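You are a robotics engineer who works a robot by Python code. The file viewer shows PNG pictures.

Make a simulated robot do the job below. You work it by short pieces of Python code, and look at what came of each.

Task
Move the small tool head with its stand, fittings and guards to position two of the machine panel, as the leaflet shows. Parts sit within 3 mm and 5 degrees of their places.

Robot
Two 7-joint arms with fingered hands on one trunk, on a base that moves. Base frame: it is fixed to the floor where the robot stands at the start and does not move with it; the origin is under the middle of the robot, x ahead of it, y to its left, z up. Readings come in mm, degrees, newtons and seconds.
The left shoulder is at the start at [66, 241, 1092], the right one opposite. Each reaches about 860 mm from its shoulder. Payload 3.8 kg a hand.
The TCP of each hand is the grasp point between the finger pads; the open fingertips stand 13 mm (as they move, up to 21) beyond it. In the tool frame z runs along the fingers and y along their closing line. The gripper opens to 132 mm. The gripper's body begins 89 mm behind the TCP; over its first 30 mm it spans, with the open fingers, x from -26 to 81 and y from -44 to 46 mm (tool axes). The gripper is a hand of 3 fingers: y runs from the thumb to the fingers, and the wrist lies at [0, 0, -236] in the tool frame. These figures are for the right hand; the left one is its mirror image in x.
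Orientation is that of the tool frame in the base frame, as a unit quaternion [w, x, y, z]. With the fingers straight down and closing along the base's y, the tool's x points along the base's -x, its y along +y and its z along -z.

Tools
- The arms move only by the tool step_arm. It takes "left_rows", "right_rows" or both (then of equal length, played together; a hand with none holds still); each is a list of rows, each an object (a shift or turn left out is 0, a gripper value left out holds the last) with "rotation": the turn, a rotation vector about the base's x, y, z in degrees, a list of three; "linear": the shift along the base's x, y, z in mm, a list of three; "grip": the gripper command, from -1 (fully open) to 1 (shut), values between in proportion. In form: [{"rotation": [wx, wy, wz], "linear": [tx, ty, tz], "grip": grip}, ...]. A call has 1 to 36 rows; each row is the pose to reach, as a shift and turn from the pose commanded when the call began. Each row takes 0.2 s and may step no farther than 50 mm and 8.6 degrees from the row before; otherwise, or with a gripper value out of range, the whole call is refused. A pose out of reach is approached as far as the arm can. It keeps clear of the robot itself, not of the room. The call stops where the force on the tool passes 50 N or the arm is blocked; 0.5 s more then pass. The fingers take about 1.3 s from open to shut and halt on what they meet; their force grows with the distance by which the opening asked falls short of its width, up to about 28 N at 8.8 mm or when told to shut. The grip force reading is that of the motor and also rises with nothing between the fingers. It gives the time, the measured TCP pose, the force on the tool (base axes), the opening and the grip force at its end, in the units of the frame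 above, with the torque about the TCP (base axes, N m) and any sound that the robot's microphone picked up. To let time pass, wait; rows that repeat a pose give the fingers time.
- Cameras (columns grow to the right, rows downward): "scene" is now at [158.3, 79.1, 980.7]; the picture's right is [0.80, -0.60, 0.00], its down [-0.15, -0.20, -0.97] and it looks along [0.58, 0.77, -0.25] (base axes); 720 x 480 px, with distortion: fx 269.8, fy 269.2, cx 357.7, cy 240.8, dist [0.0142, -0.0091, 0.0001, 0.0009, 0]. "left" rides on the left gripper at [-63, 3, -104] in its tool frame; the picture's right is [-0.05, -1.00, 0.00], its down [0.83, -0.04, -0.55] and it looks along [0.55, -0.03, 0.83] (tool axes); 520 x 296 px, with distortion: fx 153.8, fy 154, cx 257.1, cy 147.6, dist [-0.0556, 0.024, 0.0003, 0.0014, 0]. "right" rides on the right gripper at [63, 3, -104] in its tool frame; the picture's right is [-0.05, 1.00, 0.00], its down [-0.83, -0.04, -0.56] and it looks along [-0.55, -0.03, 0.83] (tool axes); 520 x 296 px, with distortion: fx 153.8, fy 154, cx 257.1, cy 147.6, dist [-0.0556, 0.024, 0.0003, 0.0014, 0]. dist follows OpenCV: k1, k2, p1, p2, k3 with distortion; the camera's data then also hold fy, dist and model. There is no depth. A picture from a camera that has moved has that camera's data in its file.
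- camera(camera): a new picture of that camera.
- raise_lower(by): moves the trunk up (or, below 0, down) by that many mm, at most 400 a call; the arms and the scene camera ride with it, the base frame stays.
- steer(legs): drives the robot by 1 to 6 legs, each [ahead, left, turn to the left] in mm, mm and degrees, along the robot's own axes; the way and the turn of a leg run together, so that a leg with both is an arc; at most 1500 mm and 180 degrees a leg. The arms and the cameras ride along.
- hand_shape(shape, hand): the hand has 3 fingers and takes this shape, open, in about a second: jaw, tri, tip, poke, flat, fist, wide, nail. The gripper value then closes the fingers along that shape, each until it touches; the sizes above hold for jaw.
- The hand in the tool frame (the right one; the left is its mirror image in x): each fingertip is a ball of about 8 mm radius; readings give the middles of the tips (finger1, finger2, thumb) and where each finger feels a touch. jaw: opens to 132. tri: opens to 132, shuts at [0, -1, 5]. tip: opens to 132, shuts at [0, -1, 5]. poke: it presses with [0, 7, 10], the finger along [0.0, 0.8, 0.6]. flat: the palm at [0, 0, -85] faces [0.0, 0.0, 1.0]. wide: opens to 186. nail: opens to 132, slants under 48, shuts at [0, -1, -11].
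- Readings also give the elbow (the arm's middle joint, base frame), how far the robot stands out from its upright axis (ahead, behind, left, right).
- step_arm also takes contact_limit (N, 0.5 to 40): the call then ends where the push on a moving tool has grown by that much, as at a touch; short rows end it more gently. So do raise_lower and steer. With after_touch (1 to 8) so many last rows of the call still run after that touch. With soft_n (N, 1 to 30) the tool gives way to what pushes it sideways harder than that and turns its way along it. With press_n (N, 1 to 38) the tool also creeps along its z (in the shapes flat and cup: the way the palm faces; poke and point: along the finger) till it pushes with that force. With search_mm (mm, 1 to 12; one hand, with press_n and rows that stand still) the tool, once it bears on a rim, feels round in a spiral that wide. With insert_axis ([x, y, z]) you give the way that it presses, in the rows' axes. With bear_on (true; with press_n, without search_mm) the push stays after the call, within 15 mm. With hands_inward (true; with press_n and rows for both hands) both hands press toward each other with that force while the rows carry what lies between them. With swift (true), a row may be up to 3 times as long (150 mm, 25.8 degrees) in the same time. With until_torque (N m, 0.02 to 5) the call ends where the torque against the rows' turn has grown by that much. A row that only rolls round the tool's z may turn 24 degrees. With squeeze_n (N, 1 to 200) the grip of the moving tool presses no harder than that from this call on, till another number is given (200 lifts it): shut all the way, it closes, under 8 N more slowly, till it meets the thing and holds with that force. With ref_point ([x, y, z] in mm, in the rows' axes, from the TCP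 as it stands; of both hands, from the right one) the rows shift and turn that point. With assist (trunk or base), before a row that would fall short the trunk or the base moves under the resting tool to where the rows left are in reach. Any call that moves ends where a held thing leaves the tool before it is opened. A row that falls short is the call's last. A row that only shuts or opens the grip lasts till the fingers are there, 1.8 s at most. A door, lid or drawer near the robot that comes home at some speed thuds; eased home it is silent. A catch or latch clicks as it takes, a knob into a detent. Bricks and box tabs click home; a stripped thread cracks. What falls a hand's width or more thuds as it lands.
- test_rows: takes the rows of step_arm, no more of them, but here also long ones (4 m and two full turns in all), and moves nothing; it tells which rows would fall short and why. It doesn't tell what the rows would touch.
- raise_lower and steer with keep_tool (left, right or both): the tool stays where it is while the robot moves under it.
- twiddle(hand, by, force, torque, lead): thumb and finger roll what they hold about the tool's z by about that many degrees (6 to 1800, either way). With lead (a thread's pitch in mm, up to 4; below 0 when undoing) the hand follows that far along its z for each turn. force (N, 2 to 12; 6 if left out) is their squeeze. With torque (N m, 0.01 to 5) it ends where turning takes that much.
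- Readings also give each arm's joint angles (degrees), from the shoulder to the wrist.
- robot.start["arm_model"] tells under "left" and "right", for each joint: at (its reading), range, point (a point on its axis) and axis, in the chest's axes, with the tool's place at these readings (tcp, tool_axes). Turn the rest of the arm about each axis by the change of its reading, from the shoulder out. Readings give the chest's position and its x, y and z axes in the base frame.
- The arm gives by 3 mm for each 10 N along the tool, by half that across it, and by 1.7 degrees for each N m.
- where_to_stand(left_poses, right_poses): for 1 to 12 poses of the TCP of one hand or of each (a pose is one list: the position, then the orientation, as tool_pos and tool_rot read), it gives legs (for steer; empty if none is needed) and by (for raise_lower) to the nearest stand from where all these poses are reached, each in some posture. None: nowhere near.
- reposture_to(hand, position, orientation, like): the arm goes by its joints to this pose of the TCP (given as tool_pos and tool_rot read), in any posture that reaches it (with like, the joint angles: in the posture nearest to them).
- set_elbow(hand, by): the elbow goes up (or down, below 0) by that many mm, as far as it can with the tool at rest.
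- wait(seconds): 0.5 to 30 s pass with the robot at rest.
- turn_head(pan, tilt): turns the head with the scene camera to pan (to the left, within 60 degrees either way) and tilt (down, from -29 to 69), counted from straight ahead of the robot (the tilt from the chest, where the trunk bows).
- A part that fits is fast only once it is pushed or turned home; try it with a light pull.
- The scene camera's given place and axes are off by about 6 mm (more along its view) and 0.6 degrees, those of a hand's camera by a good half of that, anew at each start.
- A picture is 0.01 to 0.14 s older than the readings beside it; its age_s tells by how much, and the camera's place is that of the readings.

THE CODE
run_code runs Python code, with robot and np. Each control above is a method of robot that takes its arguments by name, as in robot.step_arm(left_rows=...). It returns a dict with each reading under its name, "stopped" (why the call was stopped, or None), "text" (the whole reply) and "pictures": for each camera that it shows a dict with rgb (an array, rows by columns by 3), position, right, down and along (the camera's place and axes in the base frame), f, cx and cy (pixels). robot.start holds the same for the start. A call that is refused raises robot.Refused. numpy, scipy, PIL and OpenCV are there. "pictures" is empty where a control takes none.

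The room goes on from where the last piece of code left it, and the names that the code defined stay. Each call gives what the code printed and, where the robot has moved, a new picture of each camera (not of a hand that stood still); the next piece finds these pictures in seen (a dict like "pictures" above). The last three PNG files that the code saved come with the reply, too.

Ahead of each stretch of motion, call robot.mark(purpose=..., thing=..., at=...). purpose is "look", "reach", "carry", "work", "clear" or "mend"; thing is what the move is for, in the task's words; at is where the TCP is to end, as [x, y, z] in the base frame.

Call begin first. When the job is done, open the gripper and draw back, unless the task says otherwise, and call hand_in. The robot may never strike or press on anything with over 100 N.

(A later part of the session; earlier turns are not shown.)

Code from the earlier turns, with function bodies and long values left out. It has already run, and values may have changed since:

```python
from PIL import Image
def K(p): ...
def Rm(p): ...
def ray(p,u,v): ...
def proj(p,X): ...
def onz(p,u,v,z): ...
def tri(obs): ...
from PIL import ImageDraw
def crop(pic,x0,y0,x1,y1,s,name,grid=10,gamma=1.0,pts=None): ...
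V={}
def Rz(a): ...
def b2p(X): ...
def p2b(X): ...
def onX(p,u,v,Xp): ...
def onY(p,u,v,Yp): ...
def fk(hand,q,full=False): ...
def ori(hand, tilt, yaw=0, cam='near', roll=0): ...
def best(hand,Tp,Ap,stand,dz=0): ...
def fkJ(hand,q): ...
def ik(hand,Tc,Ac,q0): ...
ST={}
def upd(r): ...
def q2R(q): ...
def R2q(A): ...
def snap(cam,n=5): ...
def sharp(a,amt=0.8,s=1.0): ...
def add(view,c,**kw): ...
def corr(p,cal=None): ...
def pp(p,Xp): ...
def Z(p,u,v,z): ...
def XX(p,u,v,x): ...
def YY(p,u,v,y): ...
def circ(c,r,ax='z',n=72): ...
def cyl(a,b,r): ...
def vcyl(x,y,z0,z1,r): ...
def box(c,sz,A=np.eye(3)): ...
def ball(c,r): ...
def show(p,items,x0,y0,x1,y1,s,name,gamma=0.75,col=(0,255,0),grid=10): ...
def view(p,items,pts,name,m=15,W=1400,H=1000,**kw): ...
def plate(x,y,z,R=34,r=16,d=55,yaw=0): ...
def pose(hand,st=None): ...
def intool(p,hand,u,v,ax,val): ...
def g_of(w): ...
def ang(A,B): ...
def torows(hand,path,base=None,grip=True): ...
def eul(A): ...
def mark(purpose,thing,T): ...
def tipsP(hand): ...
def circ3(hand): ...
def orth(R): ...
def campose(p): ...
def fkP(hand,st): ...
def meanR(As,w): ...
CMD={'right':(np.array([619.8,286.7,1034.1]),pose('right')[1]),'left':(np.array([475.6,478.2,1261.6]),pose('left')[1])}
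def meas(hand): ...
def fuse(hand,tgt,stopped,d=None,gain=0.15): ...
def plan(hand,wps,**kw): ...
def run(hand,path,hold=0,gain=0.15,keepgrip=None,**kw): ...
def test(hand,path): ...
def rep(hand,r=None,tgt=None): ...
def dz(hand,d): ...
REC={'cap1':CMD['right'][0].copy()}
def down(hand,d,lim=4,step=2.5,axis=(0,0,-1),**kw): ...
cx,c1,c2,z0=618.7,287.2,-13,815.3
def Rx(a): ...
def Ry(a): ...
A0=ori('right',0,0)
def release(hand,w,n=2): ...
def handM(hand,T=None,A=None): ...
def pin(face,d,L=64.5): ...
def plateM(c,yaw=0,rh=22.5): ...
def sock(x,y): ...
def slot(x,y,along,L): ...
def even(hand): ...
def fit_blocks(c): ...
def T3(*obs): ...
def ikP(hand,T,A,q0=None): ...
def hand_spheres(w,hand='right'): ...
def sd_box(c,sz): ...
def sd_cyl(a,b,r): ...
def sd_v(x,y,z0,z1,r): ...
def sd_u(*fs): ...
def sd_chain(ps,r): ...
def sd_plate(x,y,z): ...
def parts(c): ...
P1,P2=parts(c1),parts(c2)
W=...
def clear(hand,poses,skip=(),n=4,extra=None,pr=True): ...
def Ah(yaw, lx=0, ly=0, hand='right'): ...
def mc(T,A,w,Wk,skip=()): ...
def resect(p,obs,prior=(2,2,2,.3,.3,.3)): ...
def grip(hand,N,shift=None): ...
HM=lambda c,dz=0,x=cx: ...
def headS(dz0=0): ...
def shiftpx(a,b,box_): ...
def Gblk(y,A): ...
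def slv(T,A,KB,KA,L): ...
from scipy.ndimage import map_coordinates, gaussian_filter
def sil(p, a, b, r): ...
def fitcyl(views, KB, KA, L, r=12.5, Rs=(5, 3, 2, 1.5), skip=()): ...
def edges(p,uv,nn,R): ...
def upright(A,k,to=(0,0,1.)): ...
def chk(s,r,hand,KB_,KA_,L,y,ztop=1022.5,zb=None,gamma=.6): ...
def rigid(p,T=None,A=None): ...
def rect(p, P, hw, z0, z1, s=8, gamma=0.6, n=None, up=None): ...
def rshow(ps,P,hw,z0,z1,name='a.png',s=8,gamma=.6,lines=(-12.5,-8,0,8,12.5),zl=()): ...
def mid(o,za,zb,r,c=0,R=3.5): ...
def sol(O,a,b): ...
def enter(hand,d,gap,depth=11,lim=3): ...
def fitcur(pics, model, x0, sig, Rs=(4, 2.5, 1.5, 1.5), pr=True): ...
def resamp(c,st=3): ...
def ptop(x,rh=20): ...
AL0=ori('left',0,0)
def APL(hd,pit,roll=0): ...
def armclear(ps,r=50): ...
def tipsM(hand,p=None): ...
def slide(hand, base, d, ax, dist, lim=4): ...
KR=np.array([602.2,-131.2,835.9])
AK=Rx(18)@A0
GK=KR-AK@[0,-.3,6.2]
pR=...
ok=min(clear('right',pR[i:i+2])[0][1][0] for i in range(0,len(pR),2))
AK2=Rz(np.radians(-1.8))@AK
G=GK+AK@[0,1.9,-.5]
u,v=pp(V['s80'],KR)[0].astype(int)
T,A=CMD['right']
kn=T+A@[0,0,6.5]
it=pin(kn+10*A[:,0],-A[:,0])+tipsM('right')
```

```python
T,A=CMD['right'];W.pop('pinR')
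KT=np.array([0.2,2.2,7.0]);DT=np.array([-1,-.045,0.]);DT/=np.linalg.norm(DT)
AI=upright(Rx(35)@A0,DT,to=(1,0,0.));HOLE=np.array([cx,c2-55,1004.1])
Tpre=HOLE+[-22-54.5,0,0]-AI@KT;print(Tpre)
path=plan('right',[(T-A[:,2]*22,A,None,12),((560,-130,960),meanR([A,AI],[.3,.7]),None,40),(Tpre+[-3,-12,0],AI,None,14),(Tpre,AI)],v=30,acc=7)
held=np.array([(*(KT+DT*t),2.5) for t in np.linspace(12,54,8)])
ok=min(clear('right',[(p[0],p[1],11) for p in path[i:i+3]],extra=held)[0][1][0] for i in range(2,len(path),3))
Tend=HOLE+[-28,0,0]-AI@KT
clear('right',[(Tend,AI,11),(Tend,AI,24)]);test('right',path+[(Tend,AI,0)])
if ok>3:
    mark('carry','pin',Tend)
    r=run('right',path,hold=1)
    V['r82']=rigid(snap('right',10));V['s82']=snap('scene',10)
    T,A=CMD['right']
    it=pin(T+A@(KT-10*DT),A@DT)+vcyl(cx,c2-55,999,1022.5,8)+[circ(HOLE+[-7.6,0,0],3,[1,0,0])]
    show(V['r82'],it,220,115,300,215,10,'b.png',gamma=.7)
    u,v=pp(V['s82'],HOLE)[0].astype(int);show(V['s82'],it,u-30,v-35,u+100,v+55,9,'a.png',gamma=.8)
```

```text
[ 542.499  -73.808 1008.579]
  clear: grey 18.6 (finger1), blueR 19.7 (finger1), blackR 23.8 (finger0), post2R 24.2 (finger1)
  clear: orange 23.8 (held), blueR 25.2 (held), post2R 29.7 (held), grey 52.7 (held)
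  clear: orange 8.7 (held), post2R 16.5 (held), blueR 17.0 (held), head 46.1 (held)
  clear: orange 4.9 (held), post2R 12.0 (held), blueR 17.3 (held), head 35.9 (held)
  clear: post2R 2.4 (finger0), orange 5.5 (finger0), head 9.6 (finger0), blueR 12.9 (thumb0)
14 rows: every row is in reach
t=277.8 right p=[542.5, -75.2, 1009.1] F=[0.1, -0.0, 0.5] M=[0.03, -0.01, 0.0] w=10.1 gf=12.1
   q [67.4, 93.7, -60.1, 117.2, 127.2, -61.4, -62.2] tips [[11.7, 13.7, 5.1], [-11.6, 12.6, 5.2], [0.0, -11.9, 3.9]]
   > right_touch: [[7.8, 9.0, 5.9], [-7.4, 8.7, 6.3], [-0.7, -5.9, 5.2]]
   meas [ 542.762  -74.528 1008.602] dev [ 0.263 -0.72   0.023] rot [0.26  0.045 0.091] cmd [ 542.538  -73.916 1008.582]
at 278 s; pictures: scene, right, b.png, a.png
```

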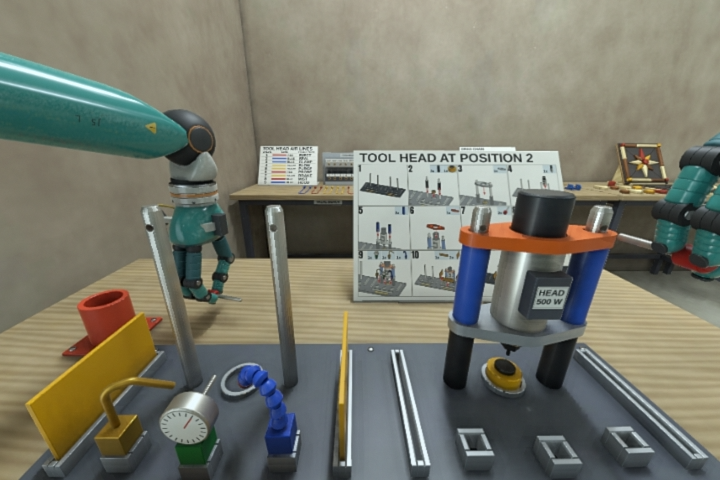

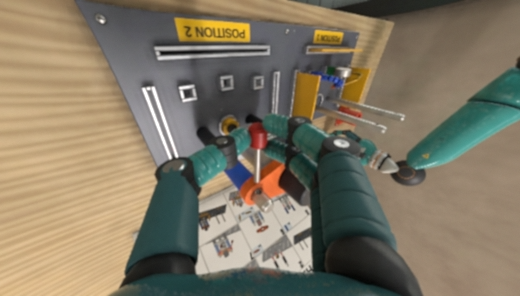

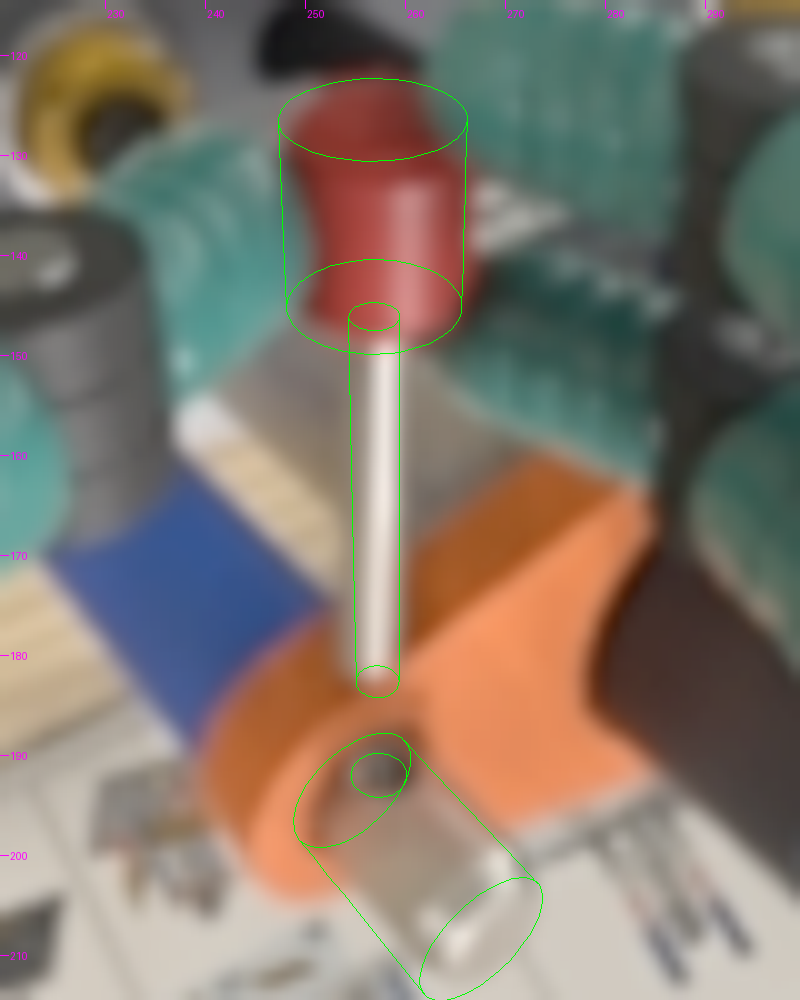

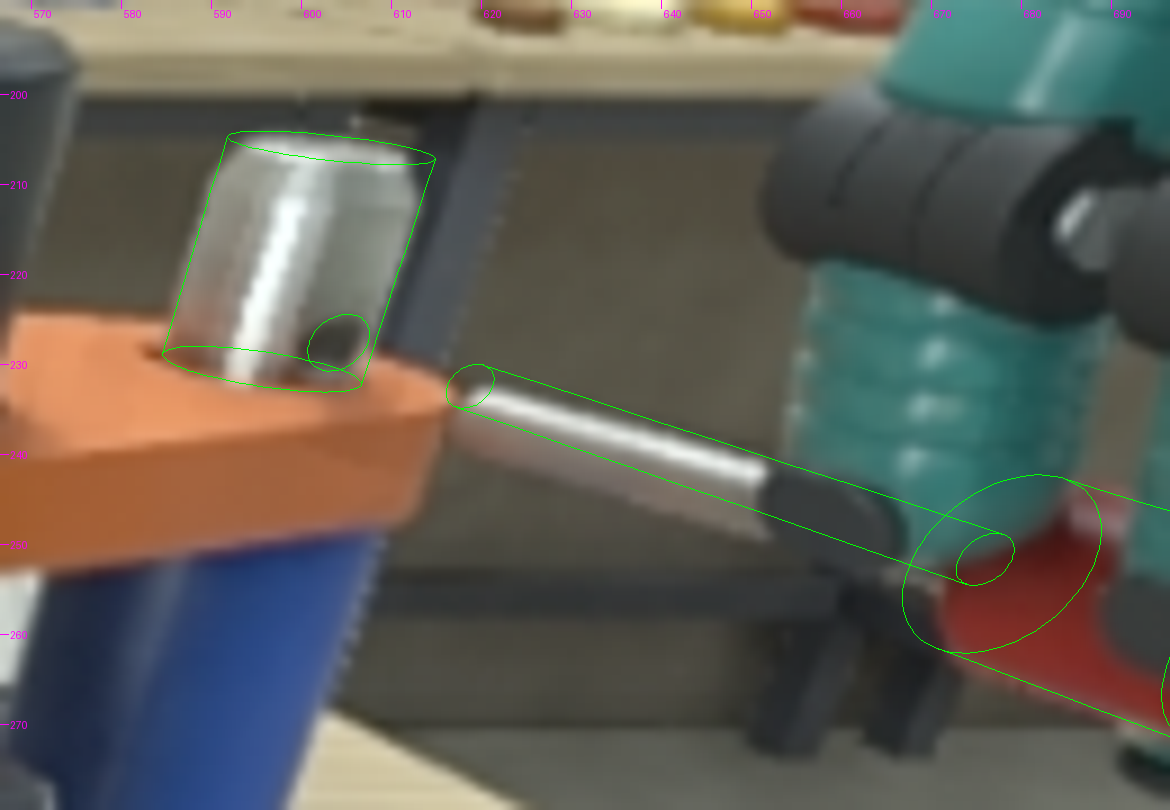

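```python
def rectX(p,H,x0,x1,hw=9,s=16):
    cp=b2p(corr(p)['position']);d=H-cp;d[0]=0;d/=np.linalg.norm(d);e=np.cross([1.,0,0],d)
    if e[2]<0: e=-e
    xs=np.arange(x0,x1,1/s);ts=np.arange(hw,-hw,-1/s)-.5/s
    G=np.array([0,H[1],H[2]])+xs[None,:,None]*np.array([1.,0,0])+ts[:,None,None]*e
    uv=pp(p,G.reshape(-1,3)).reshape(len(ts),len(xs),2)
    im=np.stack([map_coordinates(p['rgb'][...,k].astype(float),[uv[...,1],uv[...,0]],order=3,mode='nearest') for k in range(3)],-1)
    return im,xs,ts,e
def xshow(ps,H,x0,x1,name='a.png',hw=9,s=16,gamma=.8):
    ims=[];out=[]
    for p in ps:
        o=rectX(p,H,x0,x1,hw,s);out.append(o);I=Image.fromarray((255*np.clip(o[0]/255,0,1)**gamma).astype(np.uint8));d=ImageDraw.Draw(I)
        for t in(-2.5,0,2.5):
            for x in range(0,I.size[0],16): d.line([x,(hw-t)*s,x+2,(hw-t)*s],fill=(0,255,0))
        for t in range(-hw+1,hw): d.line([0,(hw-t)*s,6,(hw-t)*s],fill=(255,0,255));d.text((8,(hw-t)*s-5),str(t),fill=(255,0,255))
        for x in range(int(x0//5+1)*5,int(x1),5): d.line([(x-x0)*s,0,(x-x0)*s,8],fill=(255,0,255));d.text(((x-x0)*s+2,8),str(x),fill=(255,0,255))
        d.text((40,I.size[1]-12),f"{p['cam']} up={np.round(o[3][1:],2).tolist()}",fill=(255,0,0));ims+=[np.array(I),np.zeros((6,I.size[0],3),np.uint8)]
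    Image.fromarray(np.concatenate(ims,0)).save(name);return out
def xmid(o,xa,xb,c=0,r=2.6,R=1.3):
    im,xs,ts,e=o;m=(xs>xa)&(xs<xb);pr=im[:,m].mean(1);g=np.linalg.norm(pr[8:]-pr[:-8],axis=-1);t=ts[4:-4];E=[]
    for sg in(-1,1):
        k=abs(t-(c+sg*r))<R;E.append(t[k][g[k].argmax()])
    return round(float(E[0]+E[1])/2,2),round(float(E[1]-E[0])/2,2)
def holec(o,xh=611.1,Rx_=5,Rt=4.2):
    im,xs,ts,e=o;g=im.mean(-1);m=((xs[None]-xh)/Rx_)**2+(ts[:,None]/Rt)**2<1
    lo=g[m].min();hi=np.percentile(g[m],80);w=np.clip((lo+hi)/2-g,0,None)*m
    return round(float((w*xs[None]).sum()/w.sum()),2),round(float((w*ts[:,None]).sum()/w.sum()),2)
O=xshow([V['s82'],V['r82']],HOLE,550,625)
for o,c in zip(O,(-1.3,0)): print(o[3],'hole',holec(o),[xmid(o,a,a+5,c) for a in(560,570,578,583,588,592)])
```

```text
[-0.    -0.297  0.955] hole (611.71, -0.29) [(-0.81, 3.41), (-1.59, 3.0), (-1.94, 2.91), (-2.22, 2.94), (-2.34, 2.81), (-1.19, 1.47)]
[-0.     0.822  0.57 ] hole (610.24, 2.13) [(0.22, 1.56), (0.22, 1.56), (0.16, 1.5), (0.12, 1.47), (0.0, 1.34), (0.0, 1.34)]
at 278 s; pictures: a.png
```

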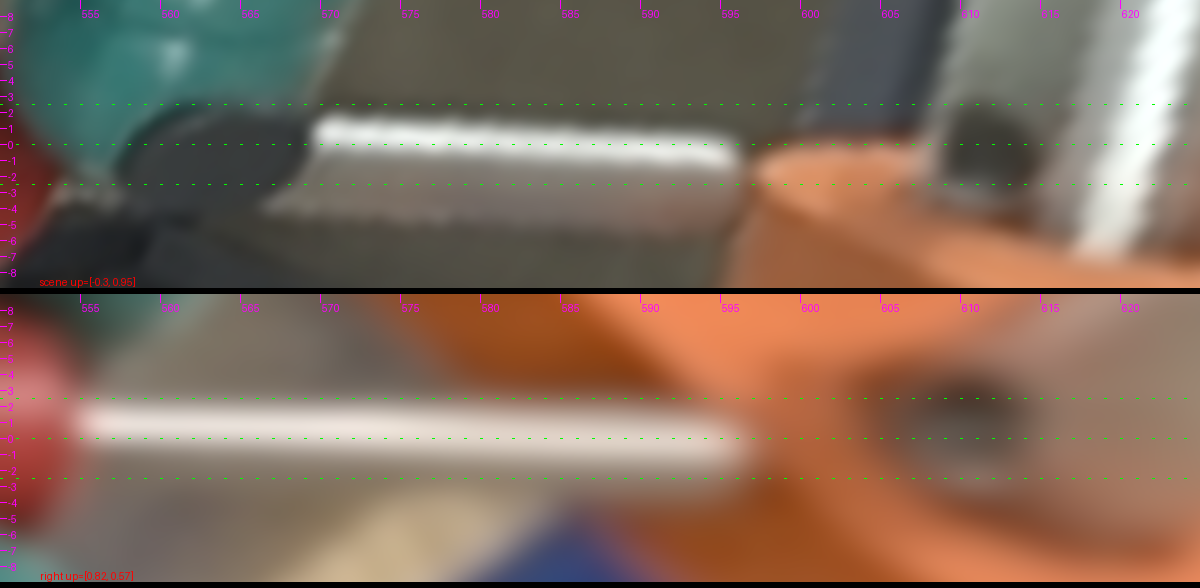

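```python
def solX(O,a,b): return np.r_[0,np.linalg.solve(np.array([O[0][3][1:],O[1][3][1:]]),[a,b])]
def aim(hand,tip,d,sl,adv):
    # tip: present tip (panel), d: its offset from the hole's line, sl: slope per mm
    T,A=CMD[hand];tt=A.T@(tip-T);v=np.array([1,sl[1],sl[2]]);v/=np.linalg.norm(v)
    A1=upright(A,A.T@v,to=(1,0,0.)) if np.linalg.norm(sl)>1e-4 else A
    return tip-d+[adv,0,0]-A1@tt,A1
d=solX(O,-2.15,-1.4);sl=solX(O,-.044,-.025);print(d,sl)
T1,A1=aim('right',HOLE+d+[597-cx,0,0],d,sl,11.5)
r=run('right',[(T1+[-9,0,0],A1,0),(T1+[-4,0,0],A1,0),(T1,A1,0)],gain=0,contact_limit=2)
V['r83']=rigid(snap('right',10));V['s83']=snap('scene',10)
O=xshow([V['s83'],V['r83']],HOLE,560,635)
for o,c in zip(O,(-.4,0)): print(o[3],'hole',holec(o),[xmid(o,a,a+5,c,2.8,1) for a in(575,582,587,592,597,602)])
```

```text
[ 0.    -0.117 -2.288] [ 0.     0.001 -0.046]
t=278.7 right p=[553.5, -73.7, 1009.5] F=[0.4, -0.6, 0.3] M=[0.01, -0.0, 0.0] w=10.1 gf=11.6
   q [67.1, 93.3, -59.6, 116.9, 125.8, -59.7, -63.1] tips [[11.7, 13.7, 5.1], [-11.6, 12.6, 5.2], [0.0, -11.9, 3.9]]
   > right_touch: [[8.2, 9.2, 5.7], [-8.1, 9.8, 7.3], [0.3, -5.7, 4.8]]
   meas [ 553.03   -72.976 1008.049] dev [-0.749  0.754 -0.328] rot [0.278 0.119 0.288] cmd [ 553.779  -73.73  1008.377]
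[-0.    -0.296  0.955] hole (612.09, -0.35) [(-0.28, 2.25), (-0.62, 2.97), (-0.56, 2.91), (0.03, 2.25), (0.0, 2.22), (-0.03, 2.25)]
[-0.     0.813  0.582] hole (612.13, -0.1) [(-0.66, 3.12), (-0.03, 2.69), (0.47, 2.31), (-0.19, 2.59), (-0.09, 2.44), (0.28, 2.12)]
at 279 s; pictures: scene, right, a.png
```

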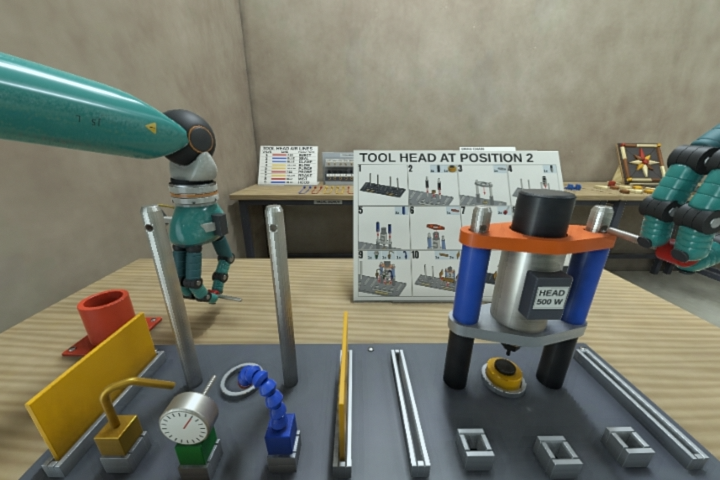

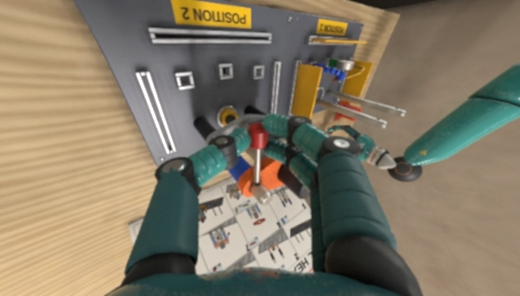

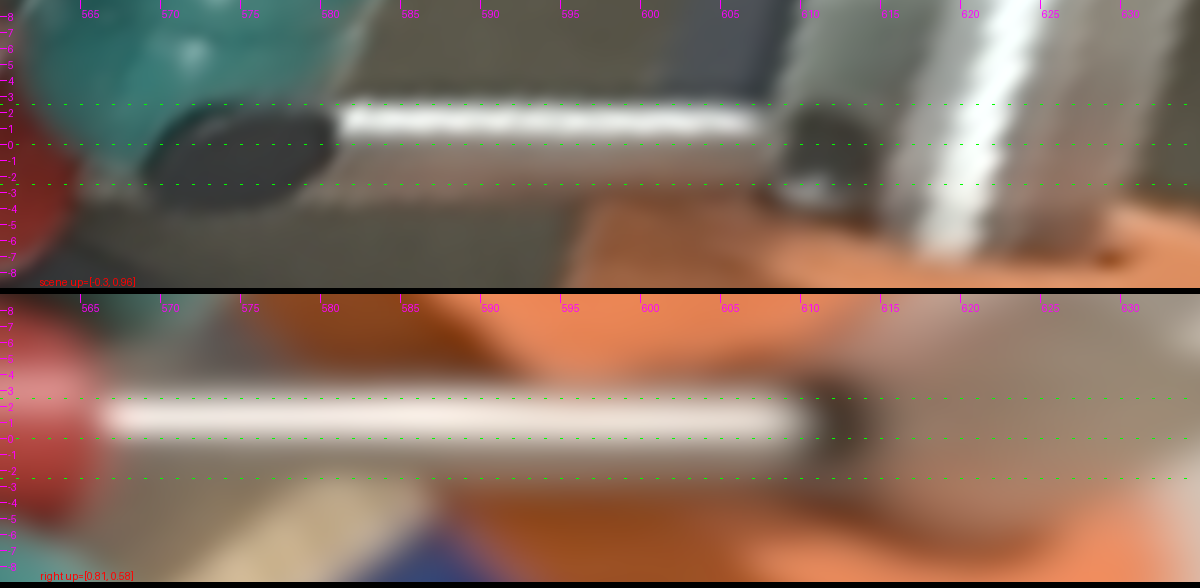

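```python
T,A=CMD['right'];T1=T+[0,0.25,0.1]
xs=[1.5,3,4.5,6.5,9,12,16,20,24,28,32,35,37]
r=run('right',[(T1+[x_,0,0],A,0) for x_ in xs],gain=0,contact_limit=2.5)
V['r84']=rigid(snap('right',8));V['s84']=snap('scene',8)
O=xshow([V['s84'],V['r84']],HOLE,575,655)
```

```text
t=281.8 right p=[590.9, -74.7, 1009.0] F=[0.2, 1.0, -0.1] M=[-0.06, -0.02, 0.0] w=10.2 gf=12.1
   q [69.1, 87.0, -59.4, 108.4, 124.4, -63.7, -63.6] tips [[11.8, 13.3, 4.0], [-11.6, 12.6, 5.2], [0.0, -11.9, 3.9]]
   > right_touch: [[8.5, 9.5, 6.4], [-8.1, 9.4, 6.0], [-0.3, -5.7, 4.2]]
   meas [ 590.989  -73.113 1008.39 ] dev [ 0.21   0.367 -0.088] rot [0.191 0.101 0.232] cmd [ 590.779  -73.48  1008.477]
at 282 s; pictures: scene, right, a.png
```

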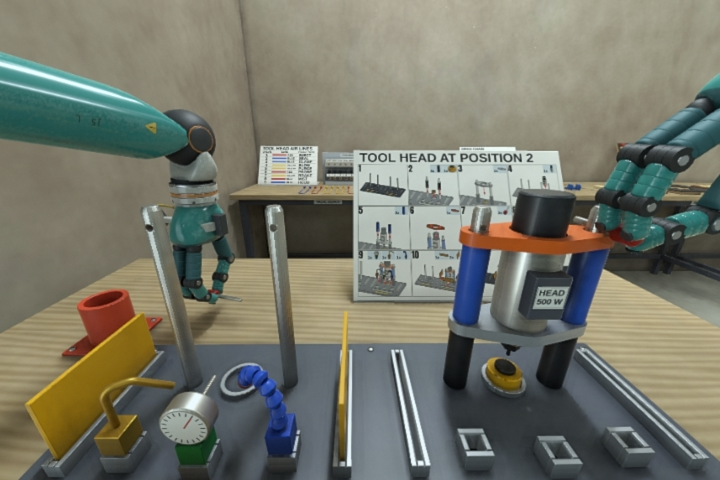

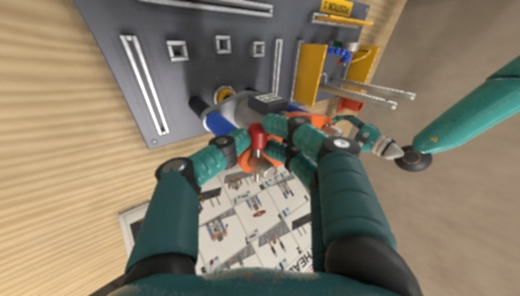

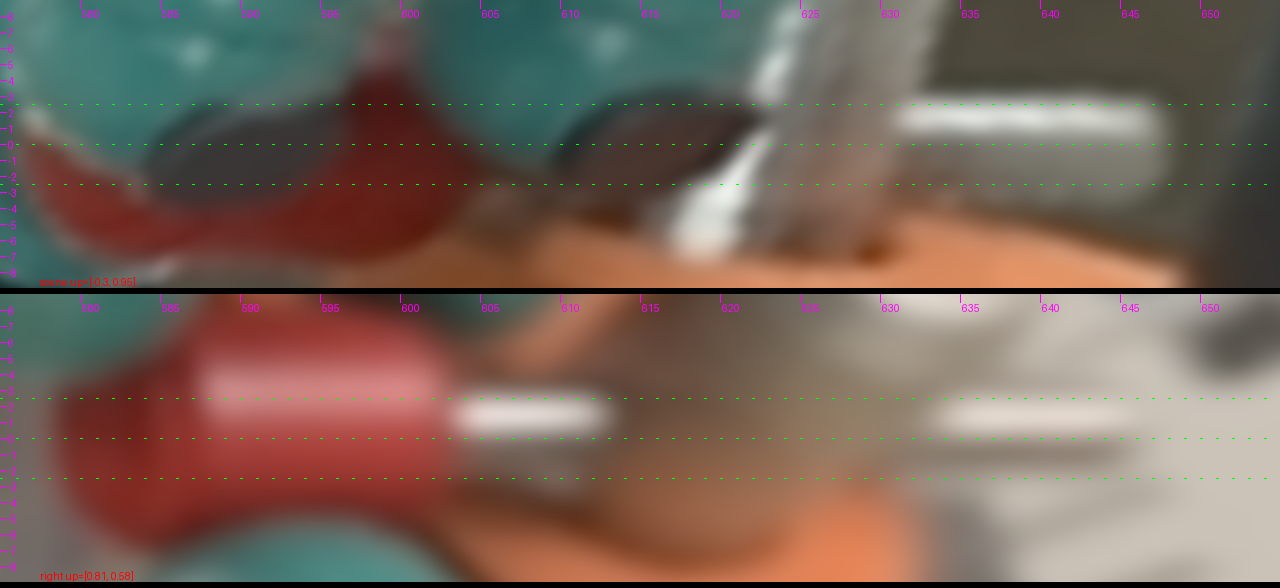

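```python
REC['pinR2']=CMD['right'];T,A=CMD['right'];W['pinR']=P2['pinR']
Tc,Ac=REC['cap_park']
pR=plan('right',[(T-A[:,2]*28+[-9,0,0],A,24,14),((540,-190,1030),meanR([A,Ac],[.7,.3]),40,60),(Tc+[0,0,100],Ac,68,50),(Tc+[0,0,36],Ac,68)],w0=24,v=42,acc=9)
for i in range(0,6): clear('right',pR[i:i+1])
clear('right',pR[6:])
test('right',pR+[(Tc,Ac,68)])
print([k for k in V if k[0]=='r'][:14])
```

```text
clear: pinR 5.4 (finger0), post2R 6.1 (finger0), orange 12.0 (thumb0), head 14.8 (finger0)
  clear: post2R 10.9 (finger0), pinR 13.9 (finger0), orange 22.5 (thumb0), head 26.0 (finger0)
  clear: pinR 22.4 (nail), post2R 22.6 (finger0), orange 35.9 (finger0), head 42.4 (nail)
  clear: pinR 31.6 (nail), post2R 41.4 (finger0), orange 46.9 (nail), blueR 58.5 (nail)
  clear: pinR 56.8 (nail), orange 70.4 (nail), post2R 70.9 (nail), blueR 79.8 (nail)
  clear: pinR 89.1 (nail), orange 101.0 (nail), post2R 103.4 (finger0), blueR 108.1 (nail)
  clear: table 34.4 (nail), pinR 117.0 (finger0), orange 128.9 (finger0), post2R 133.8 (finger0)
17 rows: every row is in reach
['r0', 'r1', 'r2', 'r4', 'r5', 'r7', 'r8', 'r9', 'r10', 'r11', 'r12', 'r13', 'r14', 'r15']
at 282 s; pictures: scene
```

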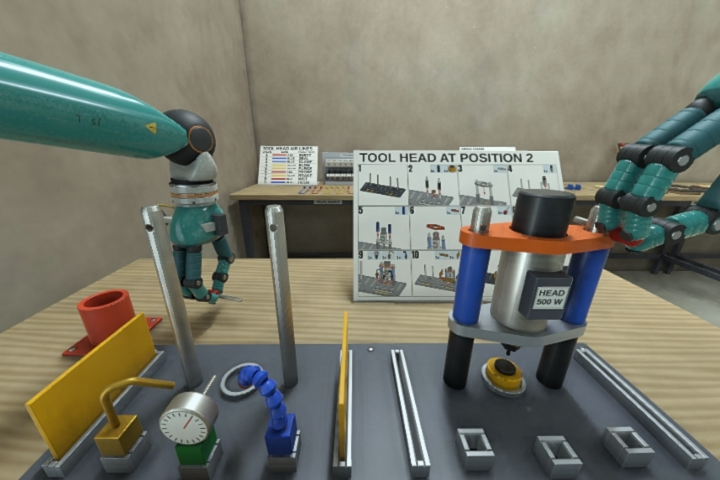

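```python
mark('clear','pin',pR[1][0])
release('right',24)
mark('reach','cap',Tc)
r=run('right',pR)
V['r85']=rigid(snap('right',8));V['s85']=snap('scene',8)
dpin=Ry(3.5)@np.array([1.,0,0]);print(dpin)
it=pin([581,c2-55,1002.1],dpin)
u,v=pp(V['s85'],HOLE)[0].astype(int);show(V['s85'],it,u-40,v-35,u+60,v+40,10,'a.png',gamma=.8)
show(V['r85'],vcyl(467.4,-355.3,799.5,824.5,27.5)+tipsM('right'),190,70,320,180,8,'b.png',gamma=.6)
```

```text
t=282.9 right p=[590.8, -74.7, 1009.0] F=[-0.7, -0.1, -0.3] M=[-0.01, -0.02, 0.01] w=22.7 gf=0.1
   q [69.1, 87.1, -59.4, 108.5, 124.4, -63.7, -63.6] tips [[12.0, 19.0, 4.8], [-11.7, 20.1, 4.5], [0.0, -20.5, 4.2]]
   > right_mean force: [0.13, -0.12, -0.06]
t=286.4 right p=[468.3, -355.1, 849.0] F=[0.8, -0.0, 0.4] M=[-0.04, -0.01, -0.01] w=67.0 gf=0.1
   q [43.4, 107.0, -67.9, 110.3, 96.4, -53.6, -119.5] tips [[12.4, 41.6, 5.5], [-11.8, 40.4, 4.6], [-0.2, -43.4, 3.6]]
   meas [ 467.84  -355.059  848.455] dev [ 0.196  0.2   -0.939] rot [ 0.01  -0.221  0.036] cmd [ 467.673 -355.229  849.253]
[0.998 0.    0.061]
at 286 s; pictures: scene, right, a.png, b.png
```

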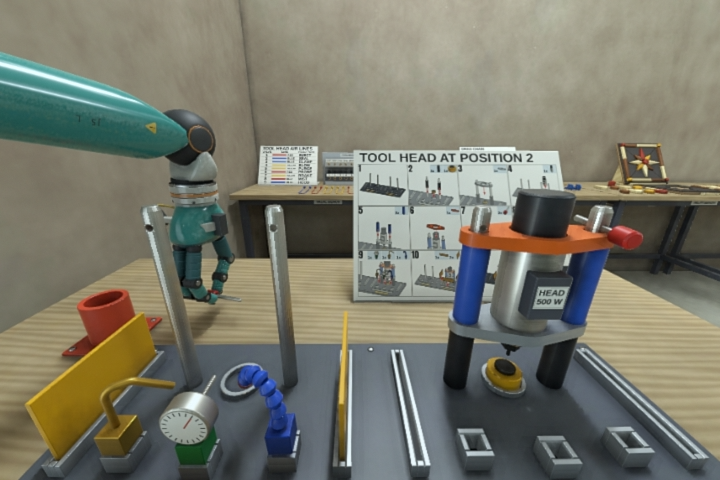

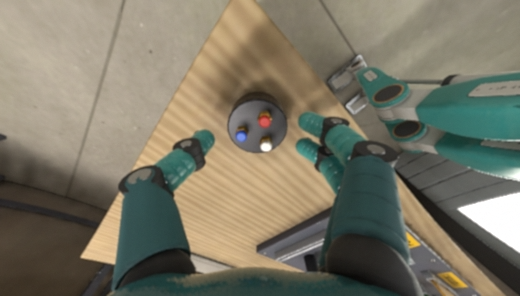

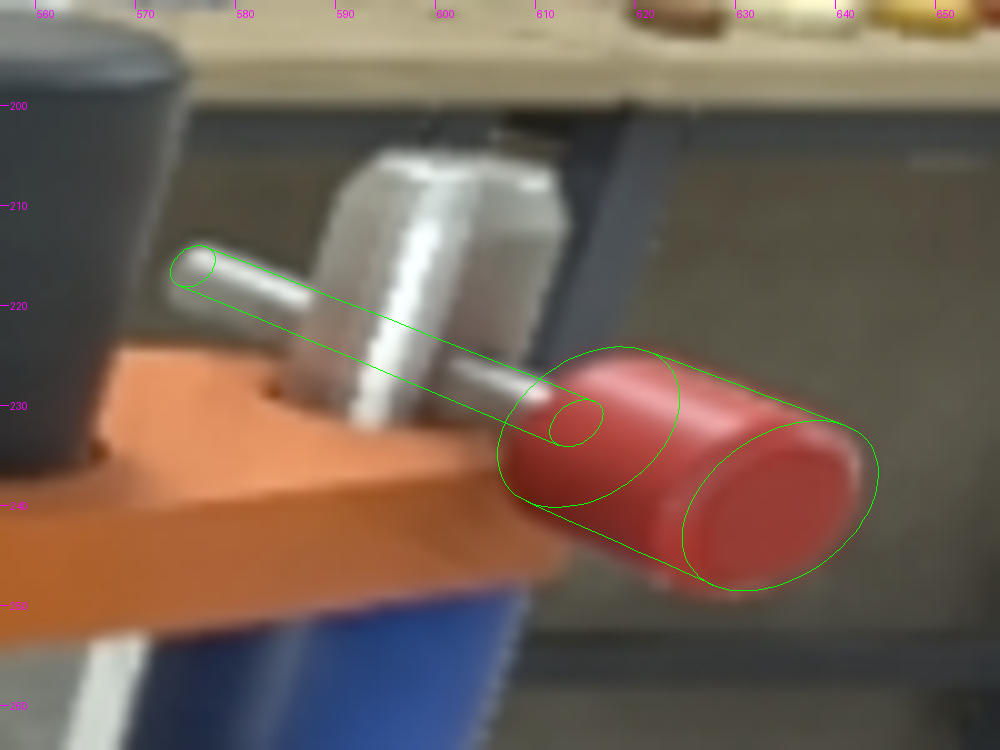

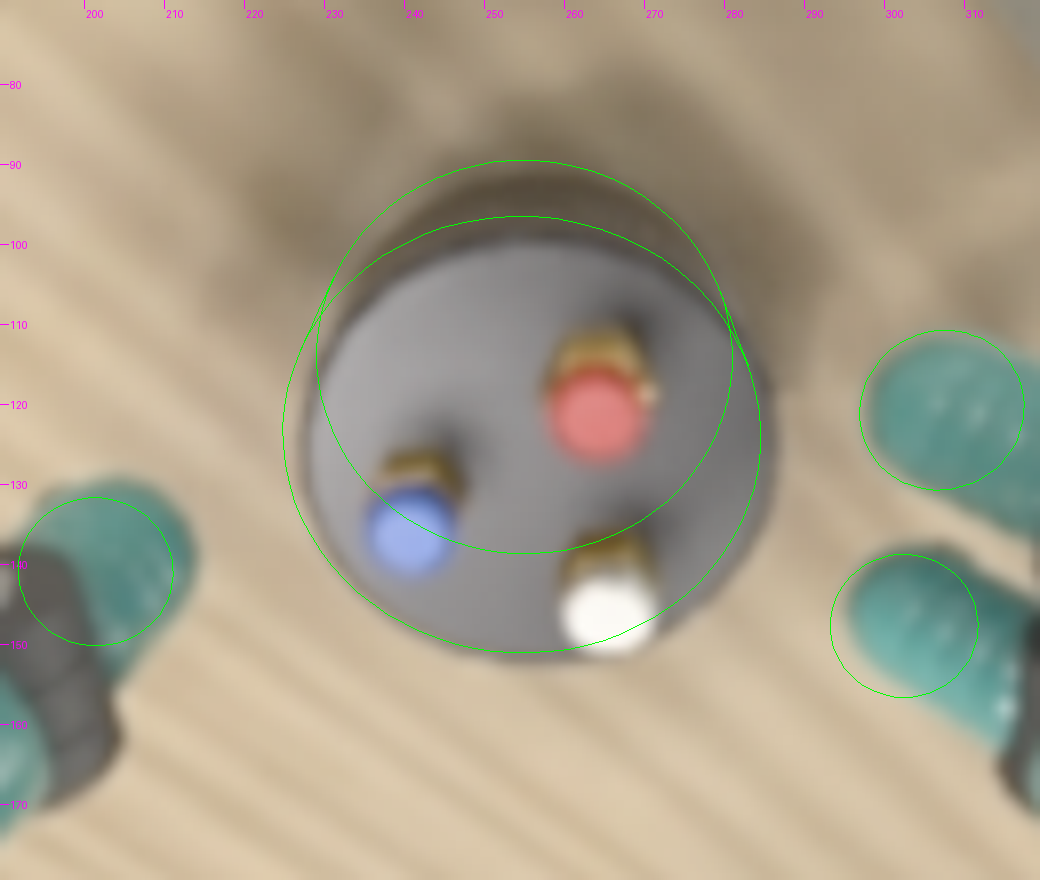

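```python
V['l86']=rigid(snap('left',8));shiftpx(V['l68'],V['l86'],(225,110,290,195));rep('left')
T,A=CMD['left']
# pin pose in the left hand from scene + hand camera
def shaft(x,T,A):
    k=np.array([0.5,x[0],x[1]]);d=np.array([1,x[2],x[3]]);d/=np.linalg.norm(d);return T+A@k,A@d
KTL=np.array([0.8,1.6,6.3]);DTL=np.array([1,0.0,0.02]);DTL/=np.linalg.norm(DTL)
it=pin(T+A@(KTL-10*DTL),A@DTL)+tipsM('left')
show(V['l86'],it,210,100,310,200,9,'b.png',gamma=.7)
u,v=pp(V['s85'],T)[0].astype(int);show(V['s85'],it,u-30,v-20,u+50,v+25,12,'a.png',gamma=.9)
HL=np.array([cx,c2+55,1004.1])
AIL=upright(Rx(-35)@AL0,DTL,to=(1,0,0.));TpreL=HL+[-22-54.5,0,0]-AIL@KTL;TendL=HL+[-28,0,0]-AIL@KTL;print(TpreL)
pL=plan('left',[((765,385,1060),meanR([A,AIL],[.7,.3]),None,70),((545,130,1068),meanR([A,AIL],[.08,.92]),None,50),(TpreL+[-4,10,10],AIL,None,14),(TpreL,AIL)],v=38,acc=9)
heldL=np.array([(*(KTL+DTL*t),2.8) for t in np.linspace(12,54,8)])
for i in range(0,len(pL),4): clear('left',[(p[0],p[1],11) for p in pL[i:i+4]],extra=heldL)
clear('left',[(TendL,AIL,11),(TendL,AIL,24)]);test('left',pL+[(TendL,AIL,0)])
for t_ in(TpreL,TendL): print(ikP('left',t_,AIL))
```

```text
t=286.4 left p=[776.1, 394.9, 846.5] F=[0.0, -0.2, -0.2] M=[-0.04, -0.02, 0.02] w=11.8 gf=12.3
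   q [82.1, 39.7, -76.4, 51.6, -93.0, 78.7, 15.7] tips [[-11.9, 12.9, 5.4], [12.3, 12.9, 5.1], [0.8, -12.2, 2.4]]
[ 541.274   46.914 1008.329]
  clear: table 35.1 (nail), panel 64.9 (finger0), guardL 68.8 (finger1), slots1 82.7 (finger1)
  clear: post1L 96.0 (finger1), guardL 109.5 (finger0), table 142.6 (nail), panel 144.9 (nail)
  clear: post1R 57.5 (nail), post1L 63.6 (finger0), leaflet 117.4 (held), guardL 172.7 (nail)
  clear: post1R 22.2 (nail), post1L 76.1 (thumb0), leaflet 120.0 (held), post2L 120.1 (nail)
  clear: post2L 40.0 (held), orange 47.3 (held), post1R 47.4 (thumb1), blueL 59.2 (held)
  clear: orange 4.6 (held), post2L 11.7 (held), blueL 17.0 (held), head 35.6 (held)
  clear: post2L 3.0 (finger0), orange 5.2 (finger0), head 9.3 (finger0), blueL 13.8 (thumb0)
25 rows: every row is in reach
(array([  64.313,   17.206,  -36.085,  110.012, -112.915,   93.6  ,  172.   ]), np.float64(5.900761332271119), np.float64(0.0), [array([ 176.399,  335.773, 1178.158]), array([ 196.651,  401.258, 1186.54 ]), array([ 277.435,  413.406, 1134.797]), array([ 478.299,  418.611, 1027.867]), array([ 515.586,  340.115, 1076.592]), array([ 536.6  ,  182.591, 1201.899]), array([ 537.675,  150.973, 1156.881])])
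(array([104.449,  40.172, -86.796, 100.871, -74.189,  43.054, 168.214]), np.float64(1.559076416175608e-12), np.float64(3.7862696957400317), [array([ 176.399,  335.773, 1178.158]), array([ 199.825,  397.13 , 1199.494]), array([ 289.958,  426.04 , 1219.27 ]), array([ 510.237,  466.11 , 1260.247]), array([ 553.836,  377.842, 1244.951]), array([ 585.041,  182.57 , 1201.917]), array([ 586.131,  150.954, 1156.898])])
at 286 s; pictures: scene, c.png, b.png, a.png
```

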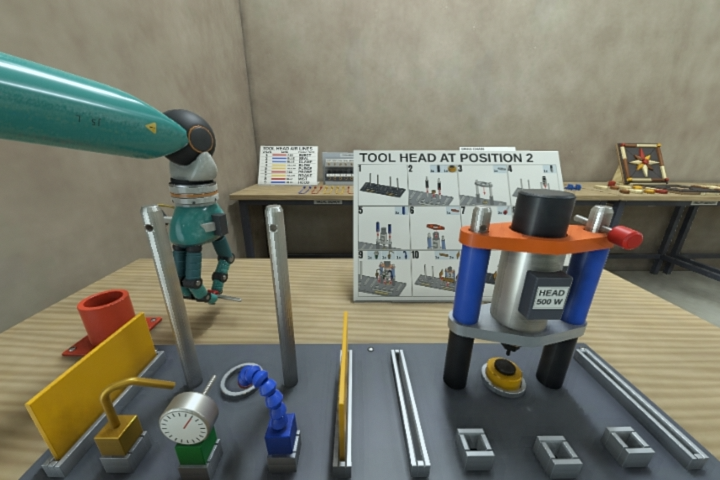

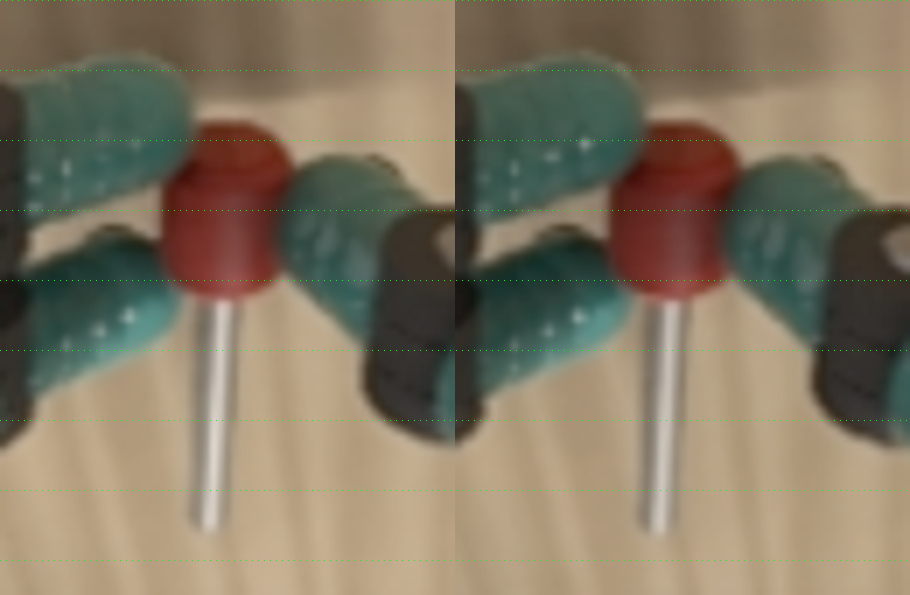

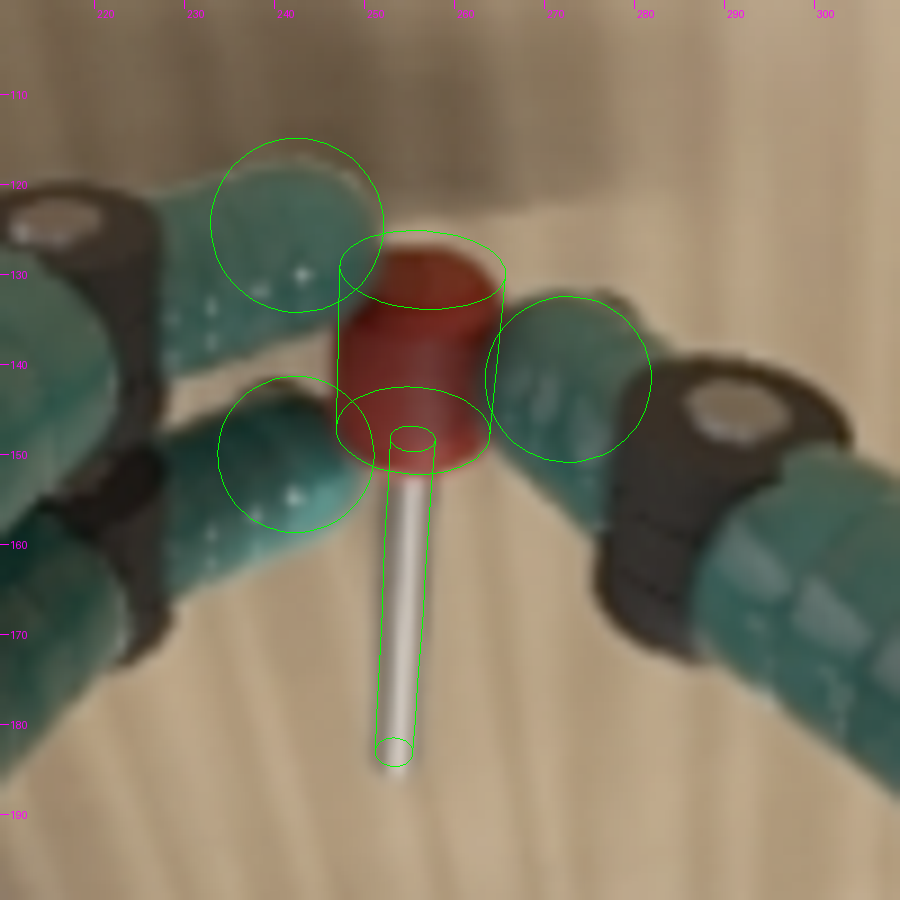

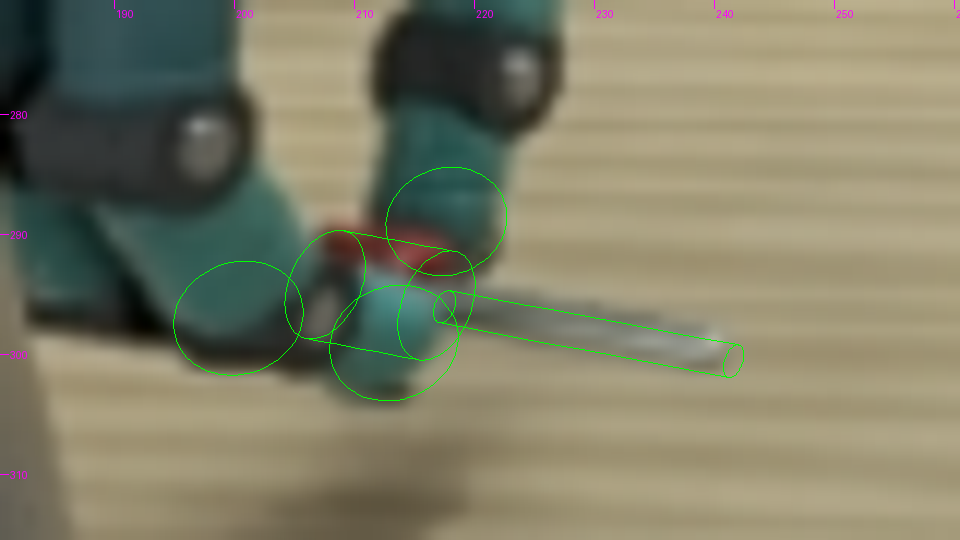

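```python
print([ (j['range']) for j in robot.start['arm_model']['left']['joints']] if 'joints' in robot.start['arm_model']['left'] else robot.start['arm_model']['left'])
rng=np.random.default_rng(0)
for roll in(35,28,22):
    A_=upright(Rx(-roll)@AL0,DTL,to=(1,0,0.))
    for nm,xx in(('pre',-76.5),('end',-28)):
        T_=HL+[xx,0,0]-A_@KTL;res=[]
        for q3 in(-130,-110,-90,-70,-50,-30):
            for q7 in(120,160):
                q,e,mg,ps=ikP('left',T_,A_,[100,35,q3,105,-85,55,q7])
                if e<.1: res.append((np.round(q).astype(int).tolist(),round(ps[3][2])))
        res=sorted(res,key=lambda r:r[1]);print(roll,nm,res[::max(1,len(res)//4)])
    clear('left',[(T_,A_,11),(T_,A_,24)])
```

```text
{'at': [40.56, 129.33, 23.25, 108.33, -38.71, 108.78, -48.02], 'range': [[-66.0, 170.0], [-23.0, 147.0], [-147.0, 147.0], [2.0, 144.0], [-164.0, 164.0], [-115.0, 115.0], [-172.0, 172.0]], 'point': [[20.0, 173.9, 0.0], [33.3, 241.5, 4.7], [9.6, 318.9, 57.6], [-32.1, 487.6, 204.6], [14.2, 446.2, 282.5], [118.2, 318.3, 399.9], [140.5, 318.2, 349.6]], 'axis': [[0.0, -0.9553, -0.2955], [0.7597, -0.1922, 0.6212], [0.2451, -0.8003, -0.5473], [0.8533, 0.446, -0.2701], [-0.514, 0.6321, -0.5799], [0.6109, 0.7443, 0.2699], [-0.4047, 0.0006, 0.9145]], 'slides': [False, False, False, False, False, False, False], 'tcp': [213.9, 318.1, 183.7], 'tool_axes': [[-0.9145, -0.0014, -0.4047], [-0.001, 1.0, -0.0011], [0.4047, -0.0006, -0.9145]]}
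35 pre [([132, 36, -118, 111, -42, 16, 154], 1383), ([135, 34, -122, 111, -25, 13, 139], 1396), ([135, 34, -122, 111, -26, 13, 140], 1396), ([135, 34, -122, 111, -26, 13, 140], 1396)]
35 end [([70, 21, -39, 100, -107, 87, 168], 1060), ([99, 40, -80, 101, -79, 48, 170], 1235), ([128, 35, -117, 101, -32, 22, 140], 1363), ([128, 35, -117, 101, -31, 22, 140], 1364)]
  clear: post2L 3.0 (finger0), orange 5.2 (finger0), head 9.3 (finger0), blueL 13.8 (thumb0)
28 pre [([139, 30, -123, 107, -26, 20, 144], 1411), ([140, 29, -124, 107, -24, 19, 142], 1413), ([140, 29, -124, 107, -24, 19, 142], 1413), ([140, 29, -124, 107, -24, 19, 143], 1413)]
28 end [([78, 24, -47, 97, -102, 86, 171], 1107), ([116, 36, -98, 97, -63, 42, 165], 1313), ([132, 31, -120, 97, -30, 28, 142], 1381), ([133, 30, -120, 97, -29, 28, 142], 1382)]
  clear: post2L 3.5 (finger0), orange 4.0 (finger0), head 5.7 (finger0), blueL 14.9 (thumb0)
22 pre [([136, 29, -117, 104, -43, 30, 160], 1399), ([142, 26, -124, 104, -25, 26, 146], 1419), ([143, 25, -124, 104, -24, 25, 145], 1420), ([143, 25, -125, 104, -23, 25, 145], 1421), ([143, 25, -125, 104, -23, 25, 145], 1421)]
22 end [([124, 31, -106, 94, -54, 42, 161], 1347), ([134, 27, -120, 93, -32, 34, 147], 1387), ([135, 26, -121, 93, -29, 33, 144], 1390), ([136, 26, -122, 93, -28, 33, 144], 1391), ([136, 26, -122, 93, -28, 33, 144], 1391)]
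  clear: orange 2.5 (nail), head 3.0 (finger0), post2L 3.8 (finger0), blueL 15.9 (thumb0)
at 286 s; pictures: none, as the robot has not moved
```

```python
def follow(hand,path,q0=None):
    q=ST[hand+'_joint angles'] if q0 is None else q0;out=[]
    for T_,A_,w in path:
        q,e,mg,ps=ikP(hand,T_,A_,q);out.append((q,e,mg,ps))
    return out
T,A=CMD['left']
for roll in(35,45,55):
    A_=upright(Rx(-roll)@AL0,DTL,to=(1,0,0.));Tp_=HL+[-76.5,0,0]-A_@KTL;Te_=HL+[-28,0,0]-A_@KTL
    p_=plan('left',[((765,385,1060),meanR([A,A_],[.7,.3]),None,70),((545,130,1072),meanR([A,A_],[.08,.92]),None,50),(Tp_+[-4,10,10],A_,None,14),(Tp_,A_)],v=38,acc=9)
    print('roll',roll);F=follow('left',p_+[(Te_,A_,0)])
    for f in F[::4]+F[-2:]: print('   ',np.round(f[0]),round(f[1],2),round(f[2]),np.round(f[3][3]))
    clear('left',[(Te_,A_,11),(Te_,A_,24)])
    test('left',p_+[(Tp_,Rz(np.radians(5))@A_,0),(Tp_,A_,0),(Tp_,Rz(np.radians(-5))@A_,0),(Tp_,Ry(5)@A_,0),(Tp_,Ry(-5)@A_,0),(Te_,A_,0)])
```

```text
roll 35
    [ 82.  40. -76.  52. -93.  79.  16.] 0.0 36 [ 503.  501. 1145.]
    [100.  45. -96.  52. -67.  82.  24.] 0.0 33 [ 505.  499. 1238.]
    [ 117.   47. -113.   57.  -43.   84.   41.] 0.0 31 [ 486.  490. 1320.]
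    [ 122.   55. -112.   84.  -36.   67.   82.] 0.0 35 [ 458.  520. 1352.]
    [ 129.   57. -112.  109.  -36.   42.  124.] 0.0 35 [ 440.  522. 1379.]
    [ 136.   40. -121.  114.  -29.   17.  140.] 0.0 26 [ 451.  428. 1406.]
    [ 128.   35. -117.  101.  -31.   22.  139.] 0.0 30 [ 480.  410. 1364.]
    [ 135.   34. -122.  111.  -25.   13.  139.] 0.0 25 [ 460.  396. 1396.]
    [ 128.   35. -117.  101.  -31.   22.  139.] 0.0 30 [ 480.  410. 1364.]
  clear: post2L 3.0 (finger0), orange 5.2 (finger0), head 9.3 (finger0), blueL 13.8 (thumb0)
30 rows: every row is in reach
roll 45
    [ 82.  40. -76.  51. -93.  79.  16.] 0.0 36 [ 503.  501. 1145.]
    [101.  44. -98.  50. -64.  82.  22.] 0.0 33 [ 506.  494. 1241.]
    [ 116.   47. -114.   54.  -39.   86.   38.] 0.0 29 [ 489.  488. 1314.]
    [ 120.   56. -112.   83.  -30.   67.   76.] 0.0 35 [ 459.  529. 1342.]
    [ 125.   61. -112.  110.  -28.   38.  112.] 0.0 34 [ 438.  546. 1362.]
    [ 126.   47. -116.  118.  -34.   11.  138.] 0.0 26 [ 467.  476. 1367.]
    [ 119.   41. -111.  104.  -33.   16.  134.] 0.0 36 [ 492.  455. 1327.]
    [ 125.   41. -117.  115.  -32.    6.  138.] 0.0 29 [ 480.  444. 1358.]
    [ 119.   41. -111.  104.  -33.   16.  134.] 0.0 36 [ 492.  455. 1327.]
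  clear: post2L 1.6 (finger0), orange 6.6 (finger0), blueL 12.3 (thumb0), head 14.7 (nail)
30 rows: every row is in reach
roll 55
    [ 82.  40. -76.  51. -93.  79.  16.] 0.0 36 [ 503.  500. 1145.]
    [100.  43. -99.  48. -62.  82.  19.] 0.0 33 [ 507.  491. 1237.]
    [ 114.   45. -114.   48.  -36.   89.   32.] 0.0 26 [ 494.  482. 1305.]
    [ 117.   55. -112.   77.  -25.   72.   65.] 0.0 35 [ 465.  531. 1329.]
    [ 120.   63. -112.  105.  -17.   42.   92.] 0.0 35 [ 440.  563. 1341.]
    [ 118.   55. -112.  120.  -12.    9.  107.] 0.0 24 [ 465.  528. 1333.]
    [ 114.   46. -111.  117.  -11.    2.  107.] 0.0 27 [ 492.  487. 1306.]
    [ 114.   46. -111.  117.  -11.    2.  107.] 0.0 27 [ 492.  487. 1306.]
    [ 111.   45. -108.  106.  -11.   11.  106.] 0.0 38 [ 497.  486. 1291.]
  clear: post2L 0.8 (finger0), orange 6.3 (thumb0), blueL 11.0 (thumb0), head 16.8 (nail)
31 rows: every row is in reach
at 286 s; pictures: scene
```

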